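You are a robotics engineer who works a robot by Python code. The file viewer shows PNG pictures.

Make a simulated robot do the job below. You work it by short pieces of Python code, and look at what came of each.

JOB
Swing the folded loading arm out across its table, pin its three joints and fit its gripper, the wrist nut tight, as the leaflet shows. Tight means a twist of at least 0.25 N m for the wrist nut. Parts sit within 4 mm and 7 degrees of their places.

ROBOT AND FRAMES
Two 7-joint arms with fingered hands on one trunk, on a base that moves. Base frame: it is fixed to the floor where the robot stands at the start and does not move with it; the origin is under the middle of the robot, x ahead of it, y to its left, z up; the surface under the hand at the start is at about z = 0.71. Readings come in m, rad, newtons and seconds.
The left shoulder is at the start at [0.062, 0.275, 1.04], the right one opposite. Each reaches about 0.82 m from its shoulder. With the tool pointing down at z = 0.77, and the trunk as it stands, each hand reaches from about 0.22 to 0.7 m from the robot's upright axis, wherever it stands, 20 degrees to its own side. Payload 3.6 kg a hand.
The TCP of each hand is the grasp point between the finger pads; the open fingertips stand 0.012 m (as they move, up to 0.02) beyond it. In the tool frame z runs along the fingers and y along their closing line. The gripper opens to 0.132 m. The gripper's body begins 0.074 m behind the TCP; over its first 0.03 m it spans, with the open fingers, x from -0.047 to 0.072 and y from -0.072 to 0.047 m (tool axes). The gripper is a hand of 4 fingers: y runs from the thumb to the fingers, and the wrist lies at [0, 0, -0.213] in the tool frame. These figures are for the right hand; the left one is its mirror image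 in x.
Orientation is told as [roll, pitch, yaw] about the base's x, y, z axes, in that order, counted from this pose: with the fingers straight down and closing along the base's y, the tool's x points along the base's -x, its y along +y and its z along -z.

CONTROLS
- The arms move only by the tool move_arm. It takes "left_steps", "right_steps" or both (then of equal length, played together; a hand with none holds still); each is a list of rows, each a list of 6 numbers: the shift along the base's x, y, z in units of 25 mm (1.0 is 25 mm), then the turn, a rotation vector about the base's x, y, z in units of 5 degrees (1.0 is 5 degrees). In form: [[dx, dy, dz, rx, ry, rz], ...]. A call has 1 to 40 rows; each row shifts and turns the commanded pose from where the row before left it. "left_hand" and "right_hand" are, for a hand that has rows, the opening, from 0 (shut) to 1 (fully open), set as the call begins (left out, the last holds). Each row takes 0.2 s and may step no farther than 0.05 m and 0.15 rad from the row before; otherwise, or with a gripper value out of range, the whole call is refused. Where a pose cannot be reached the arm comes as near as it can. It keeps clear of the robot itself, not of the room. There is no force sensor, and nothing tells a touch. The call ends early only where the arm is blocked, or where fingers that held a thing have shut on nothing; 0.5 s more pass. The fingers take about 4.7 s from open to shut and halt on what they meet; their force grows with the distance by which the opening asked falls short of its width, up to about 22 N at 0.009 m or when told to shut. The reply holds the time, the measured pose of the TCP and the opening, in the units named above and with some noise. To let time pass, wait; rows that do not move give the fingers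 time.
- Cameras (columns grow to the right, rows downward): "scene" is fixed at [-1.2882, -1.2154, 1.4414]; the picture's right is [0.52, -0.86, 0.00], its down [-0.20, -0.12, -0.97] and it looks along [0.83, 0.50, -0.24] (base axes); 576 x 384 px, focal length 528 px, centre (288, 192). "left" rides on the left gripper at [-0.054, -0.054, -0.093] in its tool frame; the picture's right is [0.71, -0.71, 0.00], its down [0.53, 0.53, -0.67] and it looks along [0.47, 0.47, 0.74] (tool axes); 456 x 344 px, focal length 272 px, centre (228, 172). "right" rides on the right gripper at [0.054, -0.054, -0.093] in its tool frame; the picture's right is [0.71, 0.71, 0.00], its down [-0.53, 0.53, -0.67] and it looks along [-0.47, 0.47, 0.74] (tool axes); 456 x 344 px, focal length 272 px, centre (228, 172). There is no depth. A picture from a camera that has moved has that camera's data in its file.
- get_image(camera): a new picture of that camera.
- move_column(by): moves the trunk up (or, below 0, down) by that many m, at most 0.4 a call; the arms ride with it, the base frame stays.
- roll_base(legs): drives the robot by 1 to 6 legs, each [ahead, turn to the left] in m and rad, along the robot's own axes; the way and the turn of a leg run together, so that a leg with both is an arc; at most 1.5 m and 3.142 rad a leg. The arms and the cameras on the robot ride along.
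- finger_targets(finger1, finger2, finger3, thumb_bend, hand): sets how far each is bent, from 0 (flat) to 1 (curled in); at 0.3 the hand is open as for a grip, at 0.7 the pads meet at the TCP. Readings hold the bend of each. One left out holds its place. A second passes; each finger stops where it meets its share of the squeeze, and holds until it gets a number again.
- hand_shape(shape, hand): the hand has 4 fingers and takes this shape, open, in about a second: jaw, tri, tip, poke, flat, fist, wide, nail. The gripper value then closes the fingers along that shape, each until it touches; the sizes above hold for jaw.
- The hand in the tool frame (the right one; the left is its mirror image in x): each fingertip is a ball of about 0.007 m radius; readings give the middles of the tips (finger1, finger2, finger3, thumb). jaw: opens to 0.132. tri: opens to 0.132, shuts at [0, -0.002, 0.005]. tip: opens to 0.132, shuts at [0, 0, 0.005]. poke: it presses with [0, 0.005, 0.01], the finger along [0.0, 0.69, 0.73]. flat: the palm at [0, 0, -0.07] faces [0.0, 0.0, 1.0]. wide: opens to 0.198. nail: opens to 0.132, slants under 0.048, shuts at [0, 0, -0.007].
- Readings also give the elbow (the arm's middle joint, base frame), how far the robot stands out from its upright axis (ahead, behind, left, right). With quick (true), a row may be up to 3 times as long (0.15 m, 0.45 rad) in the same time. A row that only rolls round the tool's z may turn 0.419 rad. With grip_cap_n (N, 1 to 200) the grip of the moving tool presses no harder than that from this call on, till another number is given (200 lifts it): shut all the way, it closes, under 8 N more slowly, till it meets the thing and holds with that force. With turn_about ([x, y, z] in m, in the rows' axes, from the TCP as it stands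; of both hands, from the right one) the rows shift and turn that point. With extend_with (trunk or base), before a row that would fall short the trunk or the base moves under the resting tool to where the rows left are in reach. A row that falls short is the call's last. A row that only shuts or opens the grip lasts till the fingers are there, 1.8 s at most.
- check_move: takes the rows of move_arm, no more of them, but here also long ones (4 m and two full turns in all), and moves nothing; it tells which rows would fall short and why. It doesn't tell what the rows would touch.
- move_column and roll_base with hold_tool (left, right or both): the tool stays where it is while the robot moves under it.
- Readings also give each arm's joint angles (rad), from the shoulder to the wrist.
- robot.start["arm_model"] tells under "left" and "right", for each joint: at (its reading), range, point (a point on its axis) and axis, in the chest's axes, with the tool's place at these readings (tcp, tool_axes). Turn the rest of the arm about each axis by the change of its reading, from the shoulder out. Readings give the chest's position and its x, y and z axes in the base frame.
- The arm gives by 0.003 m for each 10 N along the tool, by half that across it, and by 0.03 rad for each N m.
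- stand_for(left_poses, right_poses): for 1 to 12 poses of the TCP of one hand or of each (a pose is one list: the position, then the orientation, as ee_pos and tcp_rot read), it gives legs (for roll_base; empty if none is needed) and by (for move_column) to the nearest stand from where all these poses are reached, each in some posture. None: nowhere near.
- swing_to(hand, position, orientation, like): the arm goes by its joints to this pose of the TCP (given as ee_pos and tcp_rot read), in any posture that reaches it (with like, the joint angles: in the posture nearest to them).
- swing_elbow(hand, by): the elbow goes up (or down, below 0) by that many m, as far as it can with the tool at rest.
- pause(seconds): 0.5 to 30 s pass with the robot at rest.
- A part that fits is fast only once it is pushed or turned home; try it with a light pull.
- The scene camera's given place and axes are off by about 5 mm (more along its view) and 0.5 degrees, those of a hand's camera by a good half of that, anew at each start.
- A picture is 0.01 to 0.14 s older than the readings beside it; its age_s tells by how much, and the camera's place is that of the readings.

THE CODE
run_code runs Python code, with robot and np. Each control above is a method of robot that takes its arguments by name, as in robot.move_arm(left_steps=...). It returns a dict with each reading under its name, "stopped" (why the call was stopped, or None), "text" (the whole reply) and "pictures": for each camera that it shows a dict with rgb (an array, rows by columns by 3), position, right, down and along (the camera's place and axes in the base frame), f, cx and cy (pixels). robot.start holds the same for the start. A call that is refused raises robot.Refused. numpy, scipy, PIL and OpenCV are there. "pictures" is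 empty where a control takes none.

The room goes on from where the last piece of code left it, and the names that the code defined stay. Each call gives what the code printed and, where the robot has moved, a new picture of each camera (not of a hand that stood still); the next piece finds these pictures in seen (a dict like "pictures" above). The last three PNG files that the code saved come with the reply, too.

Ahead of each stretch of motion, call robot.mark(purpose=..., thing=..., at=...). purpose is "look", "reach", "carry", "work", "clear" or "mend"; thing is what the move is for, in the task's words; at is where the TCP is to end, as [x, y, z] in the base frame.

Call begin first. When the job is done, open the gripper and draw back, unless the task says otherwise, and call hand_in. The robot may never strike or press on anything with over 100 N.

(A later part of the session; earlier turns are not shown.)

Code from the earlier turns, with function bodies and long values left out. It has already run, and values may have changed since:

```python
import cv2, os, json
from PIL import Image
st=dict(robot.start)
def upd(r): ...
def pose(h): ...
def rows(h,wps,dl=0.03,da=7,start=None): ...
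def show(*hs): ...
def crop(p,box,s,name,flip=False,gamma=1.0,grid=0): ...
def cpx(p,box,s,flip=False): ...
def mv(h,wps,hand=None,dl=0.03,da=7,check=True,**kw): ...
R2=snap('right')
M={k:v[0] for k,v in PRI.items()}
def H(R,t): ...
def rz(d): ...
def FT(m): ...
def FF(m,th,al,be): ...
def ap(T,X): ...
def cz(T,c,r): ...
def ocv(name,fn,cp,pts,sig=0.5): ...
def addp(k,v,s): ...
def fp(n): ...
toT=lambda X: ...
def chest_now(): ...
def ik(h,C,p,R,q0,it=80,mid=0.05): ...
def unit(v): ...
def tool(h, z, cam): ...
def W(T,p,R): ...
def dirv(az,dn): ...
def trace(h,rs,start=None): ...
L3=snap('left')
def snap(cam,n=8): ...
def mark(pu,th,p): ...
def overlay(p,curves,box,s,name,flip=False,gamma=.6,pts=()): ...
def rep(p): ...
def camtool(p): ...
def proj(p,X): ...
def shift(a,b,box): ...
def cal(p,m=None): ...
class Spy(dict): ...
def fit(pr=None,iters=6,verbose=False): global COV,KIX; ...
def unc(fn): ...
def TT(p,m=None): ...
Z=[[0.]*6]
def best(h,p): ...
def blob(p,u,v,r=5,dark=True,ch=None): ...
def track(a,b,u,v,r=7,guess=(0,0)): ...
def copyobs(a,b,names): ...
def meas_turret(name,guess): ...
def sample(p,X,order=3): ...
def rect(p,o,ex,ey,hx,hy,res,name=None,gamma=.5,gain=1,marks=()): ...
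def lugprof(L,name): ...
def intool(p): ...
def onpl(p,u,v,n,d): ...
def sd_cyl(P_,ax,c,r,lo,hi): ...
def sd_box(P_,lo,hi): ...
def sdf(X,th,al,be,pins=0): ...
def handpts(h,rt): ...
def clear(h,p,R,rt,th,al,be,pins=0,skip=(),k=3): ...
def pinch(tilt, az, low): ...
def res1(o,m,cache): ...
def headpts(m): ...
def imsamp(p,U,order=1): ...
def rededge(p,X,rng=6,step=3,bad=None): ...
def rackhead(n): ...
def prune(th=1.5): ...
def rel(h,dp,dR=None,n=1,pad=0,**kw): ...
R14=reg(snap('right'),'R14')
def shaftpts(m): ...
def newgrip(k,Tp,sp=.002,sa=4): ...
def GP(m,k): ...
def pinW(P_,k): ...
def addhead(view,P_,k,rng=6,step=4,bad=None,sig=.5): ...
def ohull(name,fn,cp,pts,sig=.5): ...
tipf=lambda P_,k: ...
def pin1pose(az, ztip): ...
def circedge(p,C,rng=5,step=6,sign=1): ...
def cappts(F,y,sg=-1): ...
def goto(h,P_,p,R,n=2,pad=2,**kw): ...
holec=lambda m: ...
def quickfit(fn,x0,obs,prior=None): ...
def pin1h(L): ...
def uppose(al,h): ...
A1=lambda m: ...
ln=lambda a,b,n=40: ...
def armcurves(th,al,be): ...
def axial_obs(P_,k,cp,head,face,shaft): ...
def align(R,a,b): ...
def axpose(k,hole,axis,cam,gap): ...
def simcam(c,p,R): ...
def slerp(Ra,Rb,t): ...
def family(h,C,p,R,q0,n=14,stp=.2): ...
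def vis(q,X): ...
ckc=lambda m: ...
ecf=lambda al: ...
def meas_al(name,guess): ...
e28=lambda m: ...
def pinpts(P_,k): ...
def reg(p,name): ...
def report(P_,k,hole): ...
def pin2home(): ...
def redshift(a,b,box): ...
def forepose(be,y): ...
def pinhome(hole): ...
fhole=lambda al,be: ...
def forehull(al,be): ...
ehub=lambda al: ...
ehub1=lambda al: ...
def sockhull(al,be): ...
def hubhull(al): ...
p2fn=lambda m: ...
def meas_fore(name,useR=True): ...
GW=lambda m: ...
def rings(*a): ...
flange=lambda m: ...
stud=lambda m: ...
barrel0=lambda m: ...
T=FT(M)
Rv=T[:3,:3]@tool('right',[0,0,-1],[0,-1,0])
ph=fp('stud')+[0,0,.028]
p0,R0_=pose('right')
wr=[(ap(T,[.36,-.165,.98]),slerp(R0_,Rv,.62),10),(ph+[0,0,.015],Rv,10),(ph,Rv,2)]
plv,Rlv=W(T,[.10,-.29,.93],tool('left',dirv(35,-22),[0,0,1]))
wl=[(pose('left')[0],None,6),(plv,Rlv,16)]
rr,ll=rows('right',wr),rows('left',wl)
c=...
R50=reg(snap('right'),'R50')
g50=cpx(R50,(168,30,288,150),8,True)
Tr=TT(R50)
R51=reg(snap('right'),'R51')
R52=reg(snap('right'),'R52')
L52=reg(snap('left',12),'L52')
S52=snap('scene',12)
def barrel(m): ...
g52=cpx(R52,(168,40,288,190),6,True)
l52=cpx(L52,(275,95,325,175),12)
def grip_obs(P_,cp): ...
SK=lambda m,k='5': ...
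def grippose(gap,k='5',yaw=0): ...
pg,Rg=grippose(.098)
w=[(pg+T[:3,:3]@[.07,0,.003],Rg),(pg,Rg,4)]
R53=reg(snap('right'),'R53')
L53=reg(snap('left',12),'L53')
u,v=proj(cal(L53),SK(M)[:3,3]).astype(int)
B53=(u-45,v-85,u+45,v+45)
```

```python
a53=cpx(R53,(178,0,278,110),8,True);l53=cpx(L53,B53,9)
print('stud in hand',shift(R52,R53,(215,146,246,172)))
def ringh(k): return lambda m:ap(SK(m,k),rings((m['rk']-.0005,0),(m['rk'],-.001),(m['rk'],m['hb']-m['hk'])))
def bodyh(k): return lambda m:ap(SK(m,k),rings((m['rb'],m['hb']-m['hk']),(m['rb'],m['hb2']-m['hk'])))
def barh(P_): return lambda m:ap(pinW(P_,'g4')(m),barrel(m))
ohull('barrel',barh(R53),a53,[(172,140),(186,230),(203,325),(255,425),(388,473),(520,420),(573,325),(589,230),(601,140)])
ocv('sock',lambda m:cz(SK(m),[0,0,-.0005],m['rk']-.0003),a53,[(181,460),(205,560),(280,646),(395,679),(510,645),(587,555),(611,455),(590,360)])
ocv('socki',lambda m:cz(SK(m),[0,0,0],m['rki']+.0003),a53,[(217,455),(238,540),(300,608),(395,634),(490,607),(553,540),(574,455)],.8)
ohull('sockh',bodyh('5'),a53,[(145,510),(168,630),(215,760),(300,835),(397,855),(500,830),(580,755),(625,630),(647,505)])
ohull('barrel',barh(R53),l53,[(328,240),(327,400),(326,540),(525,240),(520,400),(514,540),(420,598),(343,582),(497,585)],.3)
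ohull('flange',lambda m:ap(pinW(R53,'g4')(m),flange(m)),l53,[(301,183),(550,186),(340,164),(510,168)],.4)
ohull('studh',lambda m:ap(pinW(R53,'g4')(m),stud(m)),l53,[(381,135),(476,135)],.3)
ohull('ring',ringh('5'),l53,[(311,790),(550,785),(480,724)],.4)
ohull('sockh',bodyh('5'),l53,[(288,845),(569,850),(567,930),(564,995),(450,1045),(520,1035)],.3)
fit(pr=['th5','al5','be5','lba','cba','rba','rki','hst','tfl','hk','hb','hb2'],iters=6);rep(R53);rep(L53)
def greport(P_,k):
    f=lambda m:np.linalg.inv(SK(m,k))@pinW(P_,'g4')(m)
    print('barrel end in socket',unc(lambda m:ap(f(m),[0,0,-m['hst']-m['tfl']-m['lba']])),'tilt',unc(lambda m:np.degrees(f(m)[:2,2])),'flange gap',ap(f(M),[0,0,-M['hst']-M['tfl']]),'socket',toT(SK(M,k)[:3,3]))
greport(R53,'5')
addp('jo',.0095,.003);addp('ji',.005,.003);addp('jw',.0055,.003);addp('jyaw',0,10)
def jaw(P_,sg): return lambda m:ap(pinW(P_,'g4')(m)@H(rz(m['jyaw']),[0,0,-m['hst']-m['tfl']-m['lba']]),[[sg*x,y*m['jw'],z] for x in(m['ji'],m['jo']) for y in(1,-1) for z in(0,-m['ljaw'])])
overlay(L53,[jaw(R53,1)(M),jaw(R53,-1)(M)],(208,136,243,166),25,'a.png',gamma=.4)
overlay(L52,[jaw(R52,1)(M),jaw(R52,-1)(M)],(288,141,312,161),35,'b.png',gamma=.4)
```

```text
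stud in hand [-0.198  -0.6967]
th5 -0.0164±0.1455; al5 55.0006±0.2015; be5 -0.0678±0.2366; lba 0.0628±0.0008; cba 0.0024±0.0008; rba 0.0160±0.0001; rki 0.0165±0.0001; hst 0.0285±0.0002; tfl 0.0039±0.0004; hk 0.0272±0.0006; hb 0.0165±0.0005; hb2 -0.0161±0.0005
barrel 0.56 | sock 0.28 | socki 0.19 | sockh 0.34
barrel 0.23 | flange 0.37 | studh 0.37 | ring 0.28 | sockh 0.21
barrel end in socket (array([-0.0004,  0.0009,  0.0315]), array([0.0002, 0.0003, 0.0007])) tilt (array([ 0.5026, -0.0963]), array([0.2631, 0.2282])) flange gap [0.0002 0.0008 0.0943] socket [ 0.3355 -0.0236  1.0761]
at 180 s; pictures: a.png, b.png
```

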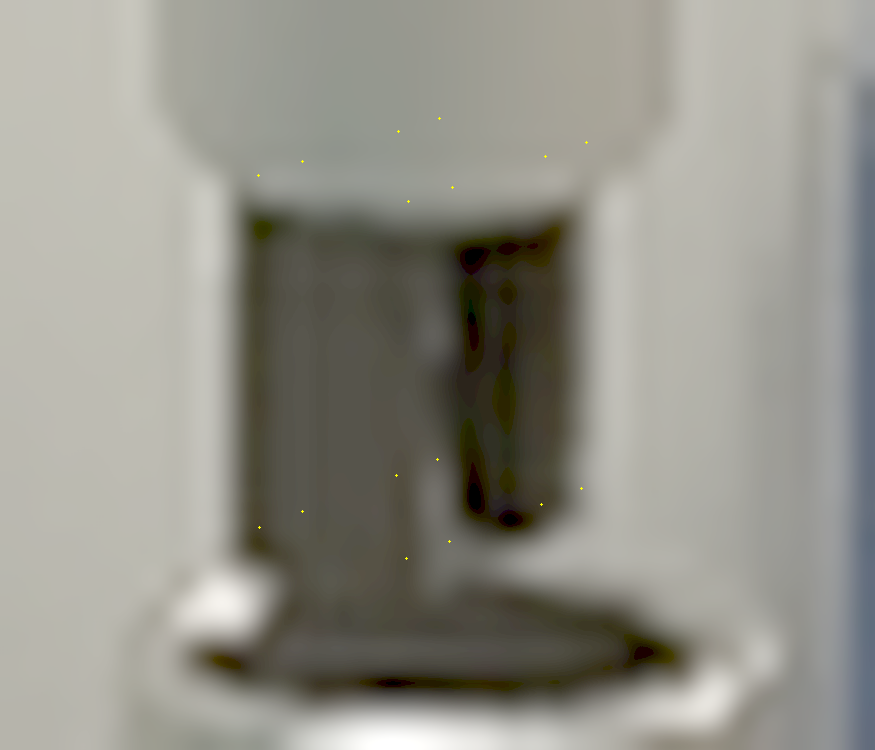

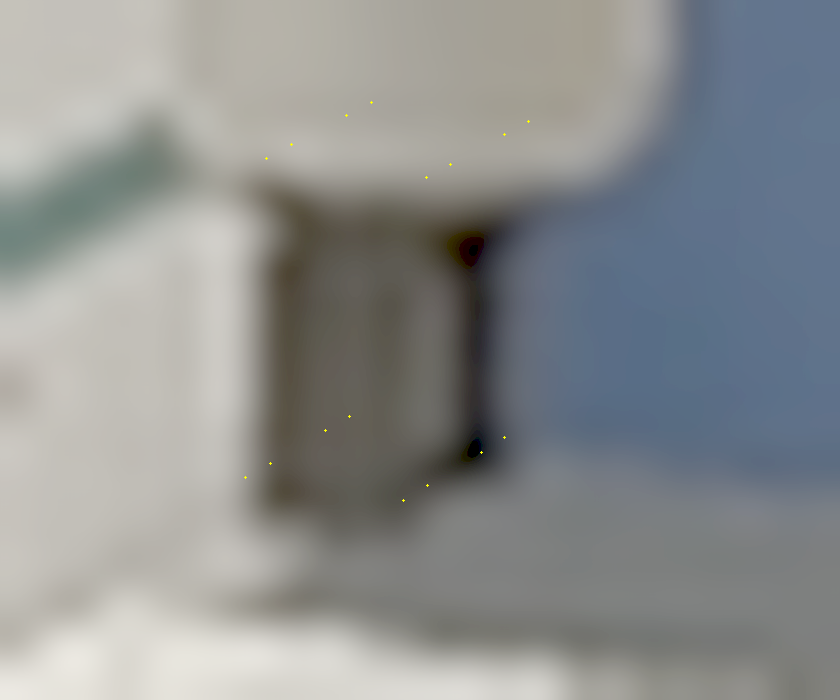

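```python
S53=snap('scene',16)
def prof(view,P_,z,hz):
    Tg=pinW(P_,'g4')(M);o=ap(Tg,[0,0,z]);d=o-cal(view)['position'];ex=unit(np.cross(d,Tg[:3,2]))
    im,xs,ys,c=rect(view,o,ex,-Tg[:3,2],.03,hz,.0001);dl=Tg[:3,:3].T@d
    return xs,im.mean(0),np.degrees(np.arctan2(dl[1],dl[0]))
z0=-M['hst']-M['tfl']-M['lba'];canvas=np.full((1000,1200,3),255,np.uint8)
for i,(v_,P_) in enumerate(((L53,R53),(L52,R52),(S52,R52),(S53,R53))):
    for z,hz,col in((z0-.011,.005,(0,0,0)),(z0+.015,.008,(255,0,0))):
        xs,pr_,az=prof(v_,P_,z,hz);y=pr_.mean(1);gr=np.linalg.norm(np.gradient(pr_,axis=0),axis=1)
        lo_=.005 if col==(0,0,0) else .011
        a=xs[np.argmax(gr*((xs<-lo_)&(xs>-lo_-.0105)))];b=xs[np.argmax(gr*((xs>lo_)&(xs<lo_+.0105)))];print(i,'jaws' if col==(0,0,0) else 'barrel',round(az,1),round(a*1000,1),round(b*1000,1),'w',round((b-a)*1000,1))
        cv2.polylines(canvas,[np.stack([np.arange(len(y))*2,250*(i+1)-y],1).astype(np.int32)],False,col,1)
for x in range(0,1200,100):cv2.line(canvas,(x,0),(x,1000),(200,200,200),1)
Image.fromarray(canvas).save('a.png')
crop(R14,(15,28,55,75),18,'b.png',flip=True)
crop(R2,(155,135,185,182),20,'c.png',flip=True)
```

```text
0 jaws 34.9 -12.1 10.3 w 22.4
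0 barrel 34.9 -16.5 15.0 w 31.5
1 jaws 19.8 -9.1 7.5 w 16.6
1 barrel 19.8 -15.5 16.2 w 31.7
2 jaws 136.9 -10.8 12.5 w 23.3
2 barrel 136.9 -14.9 15.9 w 30.8
3 jaws 139.6 -10.7 10.5 w 21.2
3 barrel 139.6 -15.7 14.0 w 29.7
at 180 s; pictures: a.png, b.png, c.png
```

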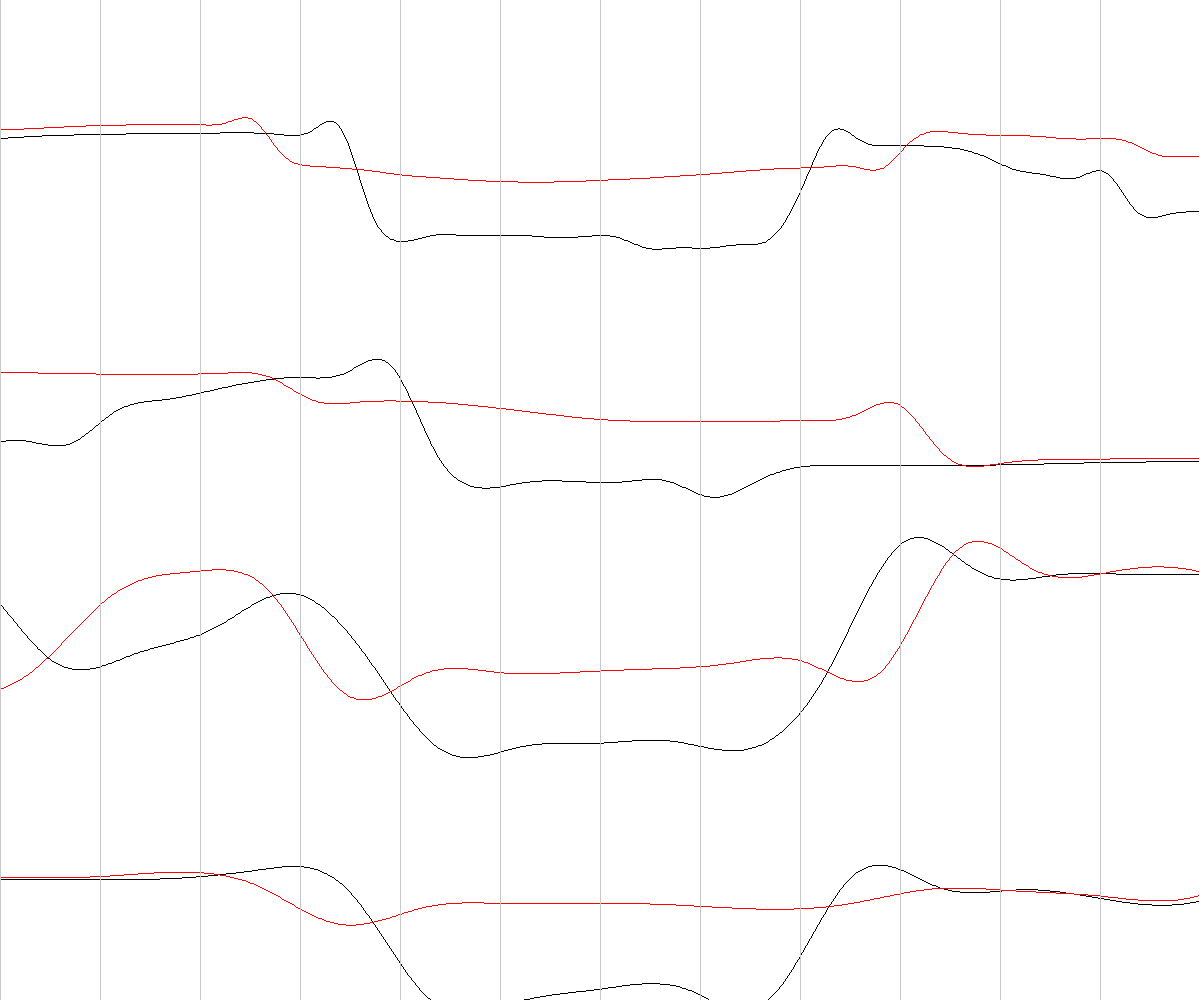

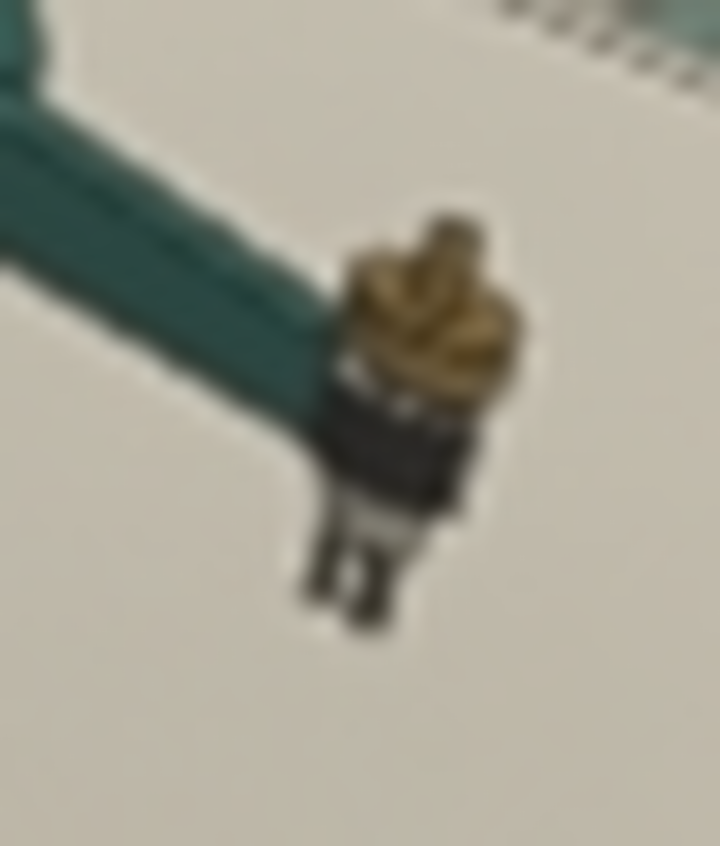

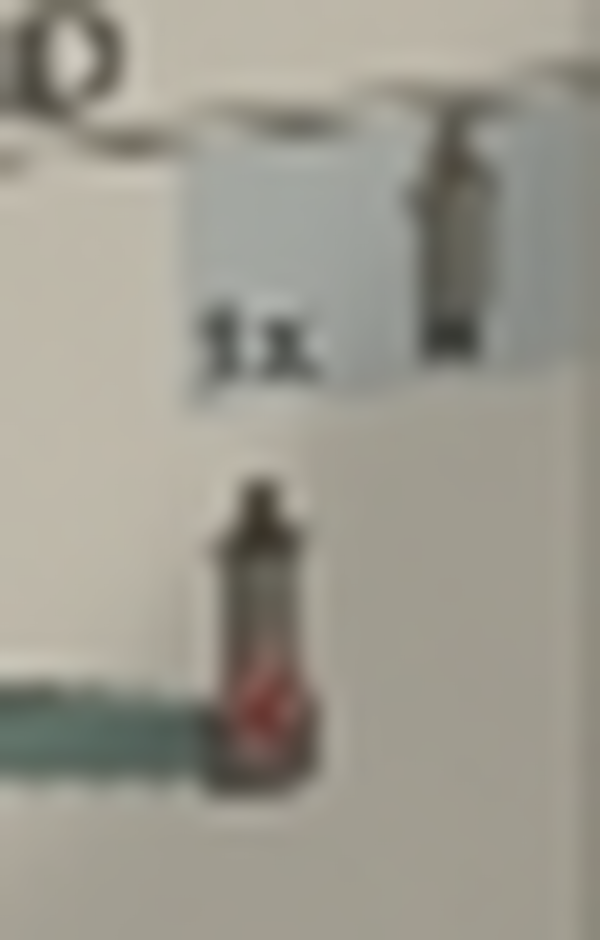

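```python
p,R=grippose(M['lba']+.003);mark('carry','gripper',grippose(0)[0])
goto('right',R53,p,R,n=5)
R54=reg(snap('right'),'R54');L54=reg(snap('left',12),'L54')
crop(R54,(178,0,278,110),8,'a.png',flip=True,gamma=.7);B54=(193,110,258,200);crop(L54,B54,12,'b.png',gamma=.7)
```

```text
move [-0.0005 -0.0008 -0.0285] [-0.4412  0.2594 -0.2979]
t 182.2 stopped None
right [0.6184, -0.0933, 1.1693] [  1.   -1.1 -64.7] w 0.0104 bend [0.68, 0.67, 0.67, 0.67] q [1.477, 1.019, -1.075, 1.346, 1.63, -1.775, -0.141] elb [0.3347, -0.1443, 1.3197]
at 182 s; pictures: scene, right, a.png, b.png
```

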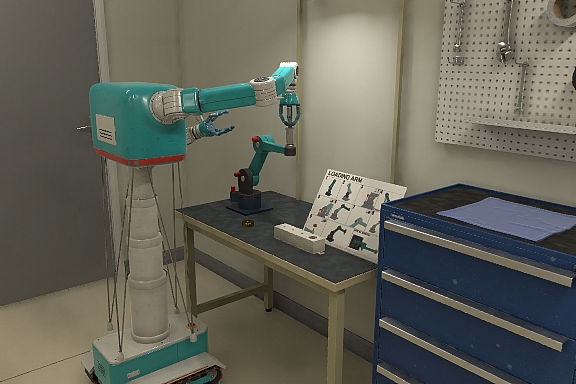

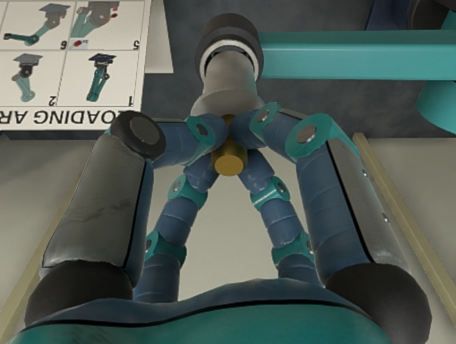

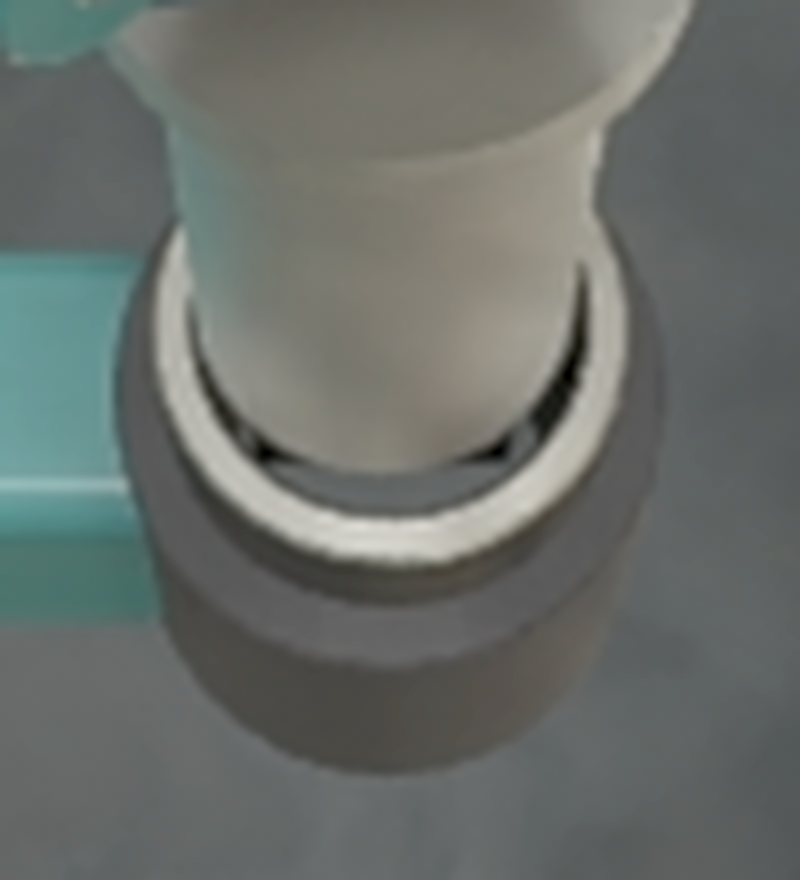

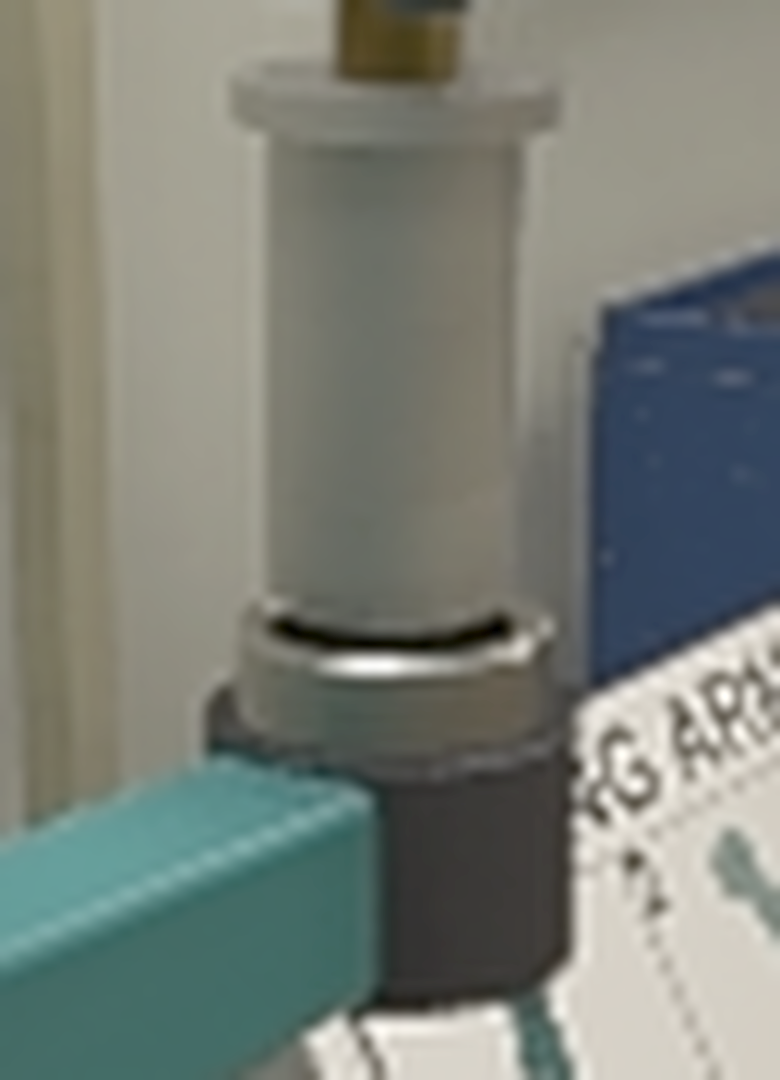

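```python
T=FT(M);p0,R0_=best('right',R54)
def sockshift(L): return shift(L54,L,(178,176,240,200))-shift(L54,L,(250,112,345,165))
mark('work','gripper',grippose(0)[0])
d0=T[:3,:3]@[.0003,-.0005,0]
upd(robot.move_arm(right_steps=rows('right',[(p0+d0-[0,0,.002],None,1),(p0+d0-[0,0,.016],None,4)],start=(p0,R0_))));show('right')
L55=snap('left');R55=snap('right',4);sh=sockshift(L55);print(best('right',R55)[0]-p0,sh,shift(R54,R55,(215,146,246,172)))
assert abs(sh[1])<1.2
rel('right',[0,0,-.044],n=9)
L56=snap('left');R56=snap('right',4);sh=sockshift(L56);print(best('right',R56)[0]-p0,sh,shift(R54,R56,(215,146,246,172)))
B56=(190,130,260,225);crop(L56,B56,10,'b.png',gamma=.7)
```

```text
t 183.7 stopped None
right [0.6175, -0.0928, 1.1535] [  1.   -1.1 -64.7] w 0.0103 bend [0.68, 0.67, 0.67, 0.67] q [1.447, 1.021, -1.079, 1.367, 1.618, -1.749, -0.134] elb [0.3335, -0.1476, 1.311]
[-0.0005  0.0007 -0.0155] [-0.1103  0.0575] [ 0.0804 -0.0679]
t 186.0 stopped None
right [0.6183, -0.0928, 1.1097] [  1.   -1.1 -64.7] w 0.0103 bend [0.68, 0.67, 0.67, 0.67] q [1.367, 1.014, -1.091, 1.403, 1.574, -1.674, -0.122] elb [0.3309, -0.1526, 1.2883]
[ 0.0004  0.0003 -0.0606] [ 0.2255 -0.0027] [ 0.0024 -0.2422]
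at 186 s; pictures: scene, right, b.png
```

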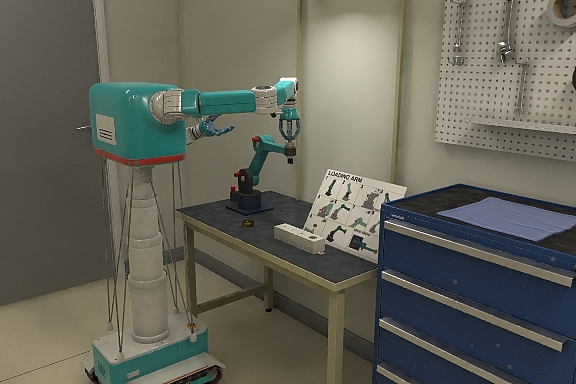

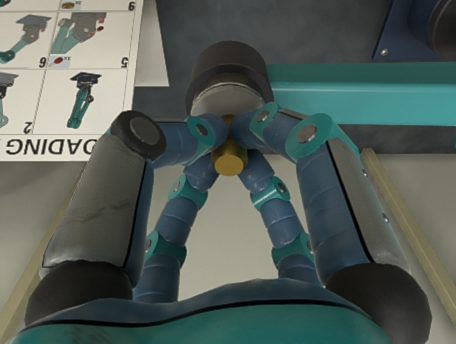

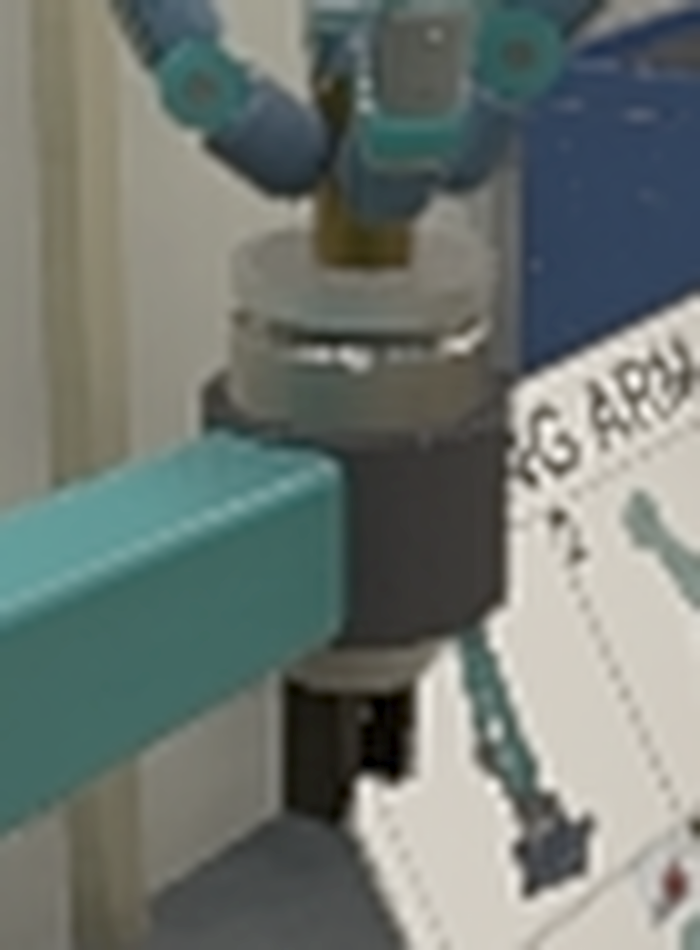

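```python
rel('right',[0,0,-.0075],n=5,pad=2)
L57=snap('left',12);R57=snap('right');print(best('right',R57)[0]-p0,sockshift(L57),shift(R54,R57,(215,146,246,172)))
crop(L57,B56,10,'b.png',gamma=.7);crop(R57,(178,30,278,130),8,'a.png',flip=True,gamma=.6)
```

```text
t 187.9 stopped None
right [0.618, -0.0927, 1.1032] [  1.   -1.  -64.9] w 0.0113 bend [0.68, 0.67, 0.67, 0.67] q [1.374, 1.019, -1.121, 1.405, 1.587, -1.648, -0.124] elb [0.3283, -0.1527, 1.2893]
[ 0.0001 -0.     -0.0664] [0.0803 1.0993] [0.0195 1.0879]
at 188 s; pictures: scene, right, b.png, a.png
```

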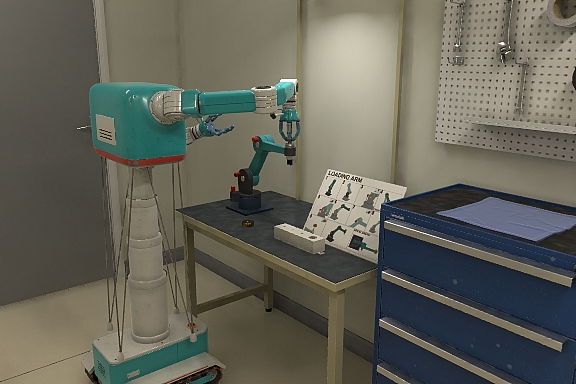

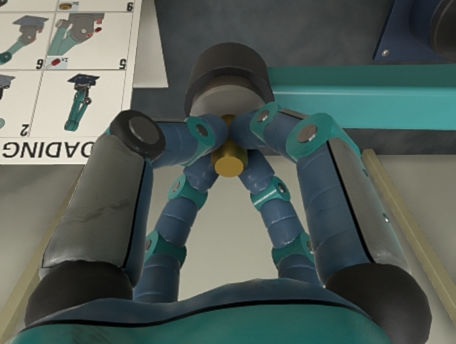

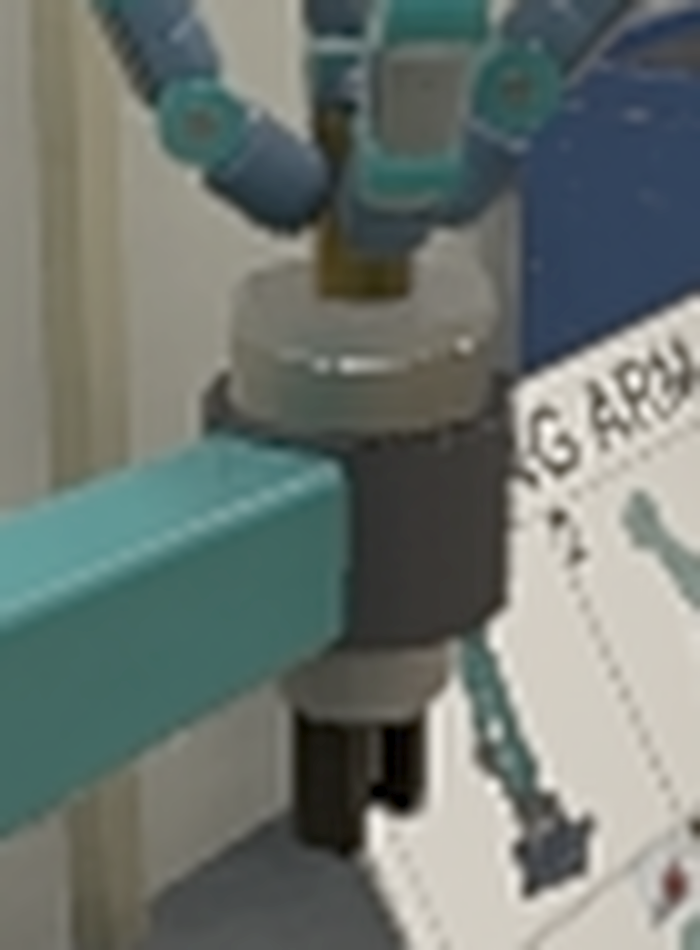

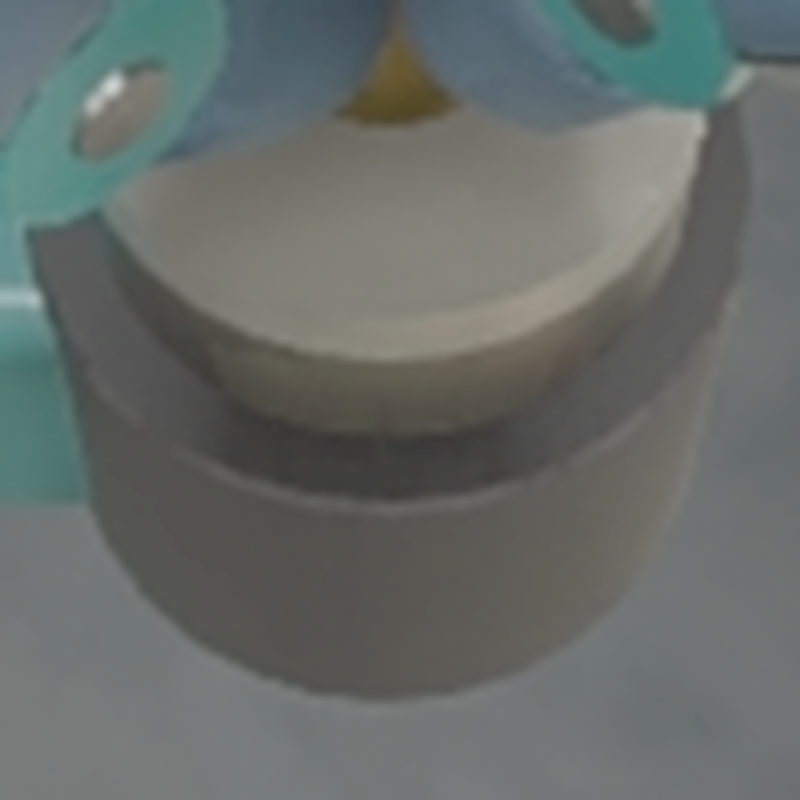

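```python
rel('right',[0,0,.0055],n=4,pad=2)
L58=snap('left',12);R58=snap('right');print(best('right',R58)[0]-p0,sockshift(L58),shift(R54,R58,(215,146,246,172)))
print('socket vs hand',shift(R57,R58,(192,38,268,72)),'jaws',shift(L57,L58,(215,196,237,219)),'link',shift(L57,L58,(178,176,212,200)),'far',shift(L57,L58,(250,112,345,165)))
crop(L58,B56,10,'b.png',gamma=.7);crop(R58,(178,30,278,130),8,'a.png',flip=True,gamma=.6)
```

```text
t 189.6 stopped None
right [0.6179, -0.0922, 1.1081] [  1.   -1.1 -64.8] w 0.0106 bend [0.68, 0.67, 0.67, 0.67] q [1.379, 1.021, -1.117, 1.405, 1.59, -1.656, -0.122] elb [0.3273, -0.1507, 1.2911]
[ 0.      0.0009 -0.0624] [0.4433 0.3567] [ 0.1396 -0.5911]
socket vs hand [-0.6528 -1.941 ] jaws [-0.9396 -2.1187] link [0.3197 0.021 ] far [ 0.0406 -0.0832]
at 190 s; pictures: scene, right, b.png, a.png
```

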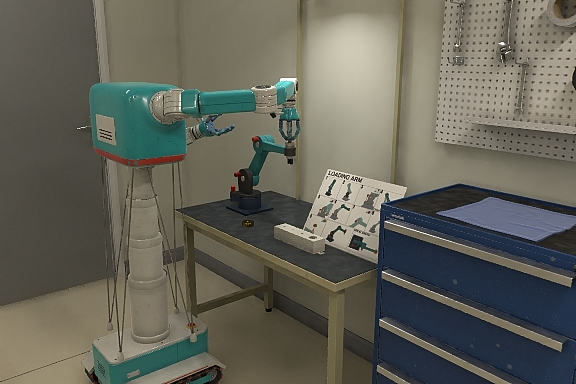

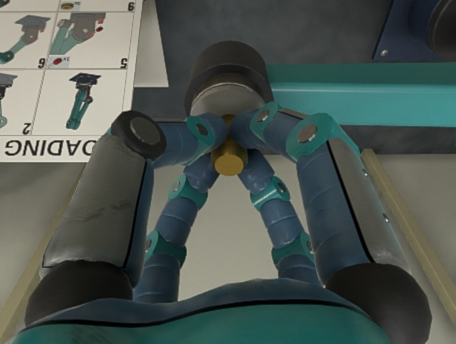

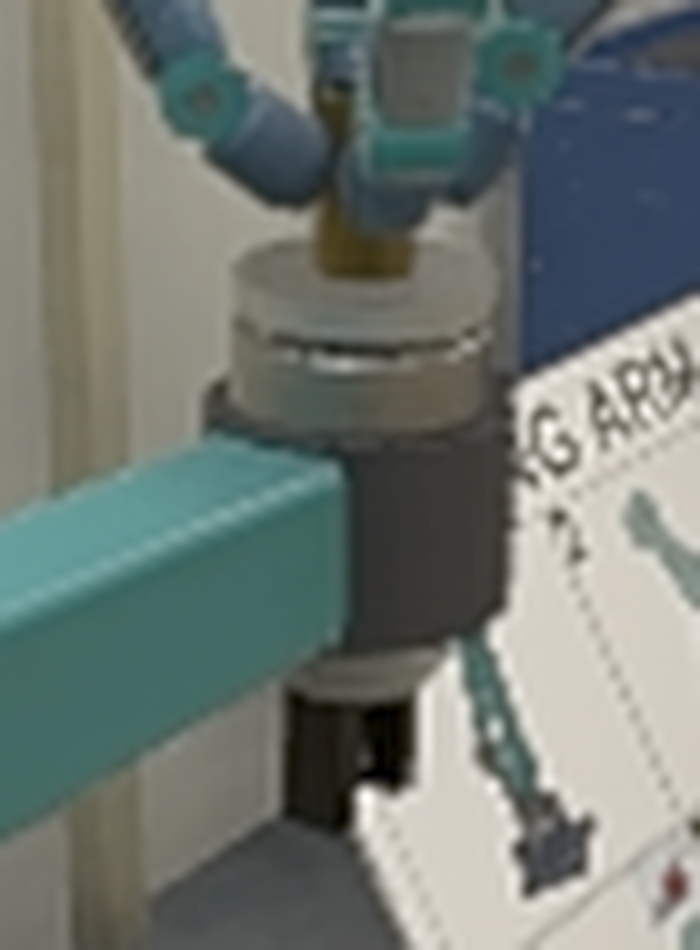

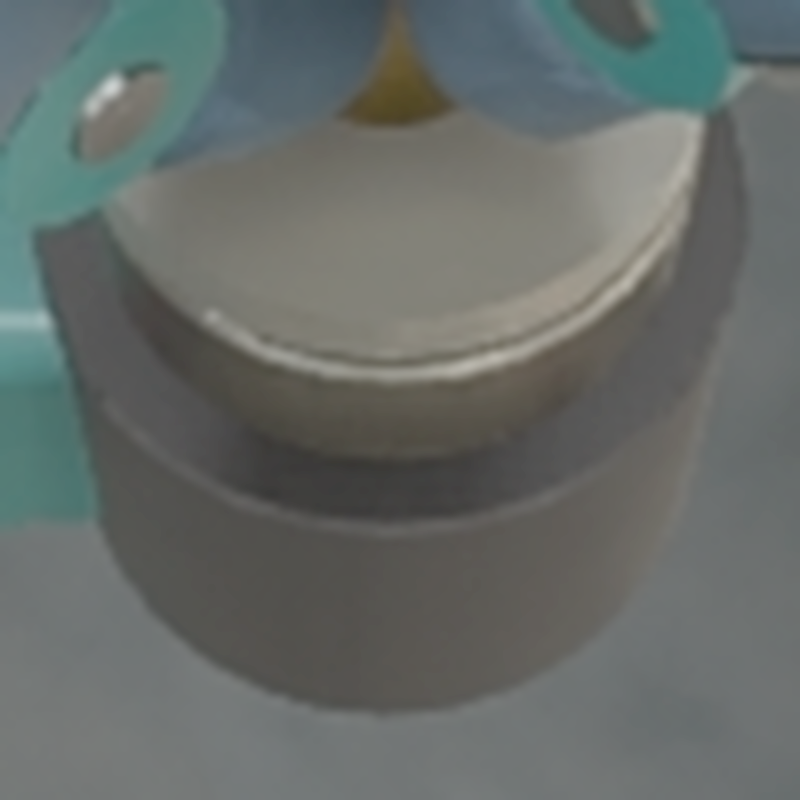

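```python
rel('right',[0,0,-.0037],n=2)
T=FT(M);p0,R0_=pose('right');pb=p0+[0,0,.034];phn=fp('nut')+[0,0,.035]
w=[(ap(T,[.365,-.15,1.13]),Rv,4),(ap(T,[.33,-.16,.95]),Rv,6),(phn+[0,0,.02],Rv,7),(phn,Rv,2)]
tr=trace('right',rows('right',w,start=(pb,R0_)),(pb,R0_))
Pl,Rl_,_=handpts('left',[.048]*4);Pl=Pl@pose('left')[1].T+pose('left')[0];Pr_,Rr_,_=handpts('right',[.042]*4)
def lr(a,b): return round(float((np.linalg.norm((Pr_@b.T+a)[:,None]-Pl[None],axis=2)-Rr_[:,None]-Rl_[None]).min()),3)
print(min(clear('right',a,b,[.042]*4,0,55,0,pins=2,k=1,skip=('stud',))[0] for a,b in tr),min(lr(a,b) for a,b in tr))
c=robot.check_move(right_steps=rows('right',[(pb,None,1)]+w+[(phn-[0,0,.04],None,1)]))['text'];print(c)
q=st['right_joint angles']
for a,b in tr[::3]:
    q,e,mg,elb=ik('right',chest_now(),a,b,q,it=30);print(q,round(e,4),toT(elb))
mark('clear','gripper',pb)
upd(robot.move_arm(right_steps=Z*5+rows('right',[(pb,None,3)]),right_hand=.52));show('right')
L59=reg(snap('left',12),'L59');R59=reg(snap('right'),'R59')
crop(L59,B56,10,'b.png',gamma=.7);crop(R59,(178,15,278,140),8,'a.png',flip=True,gamma=.6)
```

```text
t 190.5 stopped None
right [0.617, -0.092, 1.1038] [  1.   -1.1 -64.8] w 0.0106 bend [0.68, 0.67, 0.67, 0.67] q [1.374, 1.018, -1.119, 1.403, 1.587, -1.651, -0.124] elb [0.3316, -0.1527, 1.2882]
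(37.7, 'table', 'f1d') 0.092
every row is in reach
right fingertips at the last pose, as now bent (base frame): [[0.535, 0.083, 0.717], [0.551, 0.079, 0.718], [0.545, 0.063, 0.717], [0.531, 0.069, 0.717]]
[ 1.6292  1.1693 -1.4658  1.545   1.8201 -1.5117 -0.0985] 0.0 [ 0.5027 -0.3031  1.3541]
[ 1.6487  1.4379 -1.5131  1.9455  1.85   -1.4557  0.0153] 0.0 [ 0.5515 -0.3698  1.368 ]
[ 1.4481  1.3537 -1.5189  2.0023  1.6675 -1.3009  0.1254] 0.0 [ 0.5496 -0.3485  1.327 ]
[ 1.2375  1.2218 -1.5082  1.9676  1.4578 -1.2001  0.2209] 0.0 [ 0.5403 -0.3273  1.2703]
[ 1.1121  0.992  -1.4999  1.8518  1.2883 -1.1782  0.3438] 0.0 [ 0.5028 -0.296   1.2086]
[ 1.001   0.7513 -1.493   1.6501  1.1523 -1.1585  0.3879] 0.0 [ 0.4526 -0.2815  1.1453]
[ 0.9188  0.6339 -1.4677  1.4992  1.0814 -1.1353  0.3505] 0.0 [ 0.4271 -0.287   1.1089]
t 193.8 stopped None
right [0.618, -0.0923, 1.1378] [  1.   -1.1 -64.8] w 0.0687 bend [0.49, 0.5, 0.5, 0.49] q [1.426, 1.023, -1.094, 1.381, 1.613, -1.716, -0.131] elb [0.3316, -0.1481, 1.3026]
at 194 s; pictures: scene, right, b.png, a.png
```

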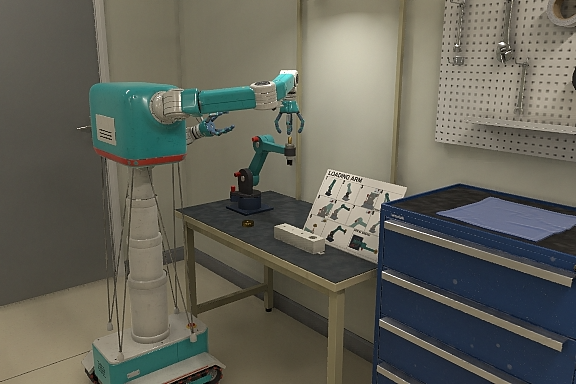

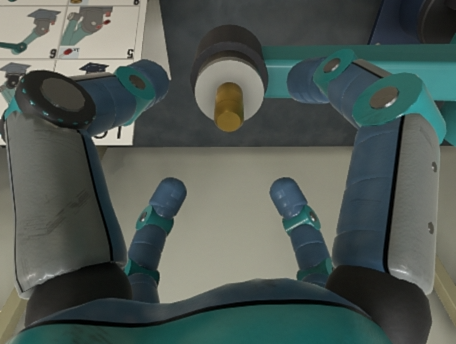

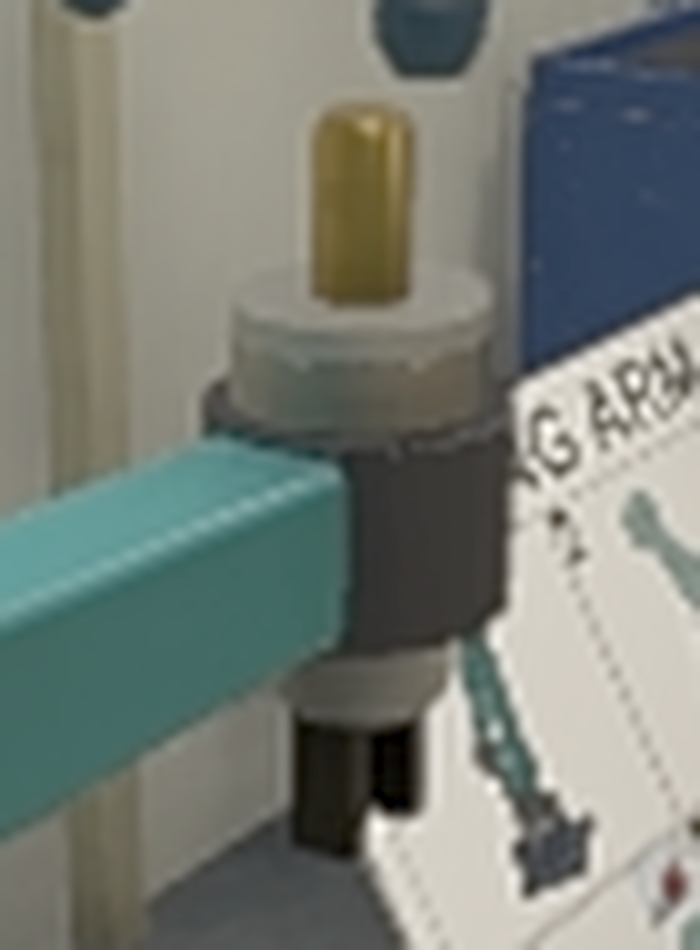

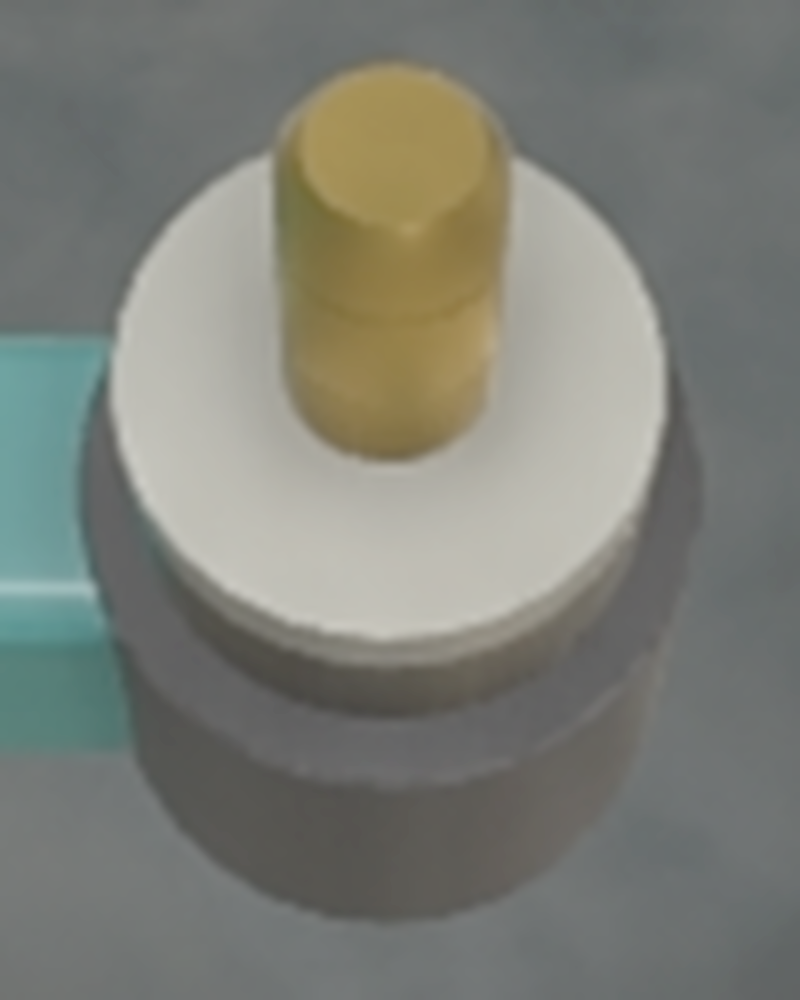

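```python
a59=cpx(R59,(178,15,278,140),8,True);l59=cpx(L59,B56,10)
addp('th6',M['th5'],.3);addp('al6',55,.25);addp('be6',-.3,.5);addp('_g6x',0,.0003);addp('_g6y',0,.0003)
GS=lambda m:SK(m,'6')@H(np.eye(3),[m['_g6x'],m['_g6y'],m['hst']+m['tfl']])
ohull('studh',lambda m:ap(GS(m),stud(m)),a59,[(273,180),(282,340),(320,432),(388,461),(460,430),(500,340),(511,180),(393,61)])
ocv('studt',lambda m:cz(GS(m),[0,0,0],m['rstt']),a59,[(300,150),(328,205),(393,230),(460,205),(487,150)])
ocv('fltop',lambda m:cz(GS(m),[0,0,-m['hst']],m['rfl']),a59,[(110,390),(160,535),(270,617),(390,641),(510,616),(620,530),(668,390),(620,240),(160,240)])
ohull('sockh',bodyh('6'),a59,[(79,490),(110,645),(170,820),(280,902),(392,923),(510,898),(615,815),(675,640),(703,485)])
ohull('studh',lambda m:ap(GS(m),stud(m)),l59,[(311,160),(310,270),(415,160),(411,270),(365,100)],.3)
ohull('flange',lambda m:ap(GS(m),flange(m)),l59,[(231,310),(494,305)],.4)
ohull('sockh',bodyh('6'),l59,[(201,415),(514,430),(510,520),(507,595),(370,651),(450,641)],.3)
fit(pr=['th6','al6','be6','hst','tfl'],iters=5);rep(R59);rep(L59);print(toT(GS(M)[:3,3]),toT(SK(M,'6')[:3,3]),toT(SK(M,'5')[:3,3]))
mark('reach','wrist nut',fp('nut'))
mv('right',w);upd(robot.pause(seconds=.5))
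R60=reg(snap('right'),'R60')
crop(R60,(168,50,288,160),8,'a.png',flip=True,gamma=.7);crop(L3,(215,125,275,175),14,'b.png',gamma=.6)
```

```text
th6 -0.2042±0.1324; al6 54.9974±0.1742; be6 -0.2605±0.1759; hst 0.0286±0.0002; tfl 0.0048±0.0004
studh 0.36 | studt 0.2 | fltop 0.25 | sockh 0.36
studh 0.25 | flange 0.26 | sockh 0.32
[ 0.3358 -0.0249  1.1097] [ 0.3356 -0.0248  1.0764] [ 0.3356 -0.0237  1.0768]
t 198.3 stopped None
right [0.5377, 0.074, 0.7633] [  0.1   0.  -64.3] w 0.0688 bend [0.49, 0.5, 0.5, 0.49] q [0.864, 0.627, -1.386, 1.503, 1.033, -1.187, 0.321] elb [0.3352, -0.0876, 1.1003]
at 199 s; pictures: scene, right, a.png, b.png
```

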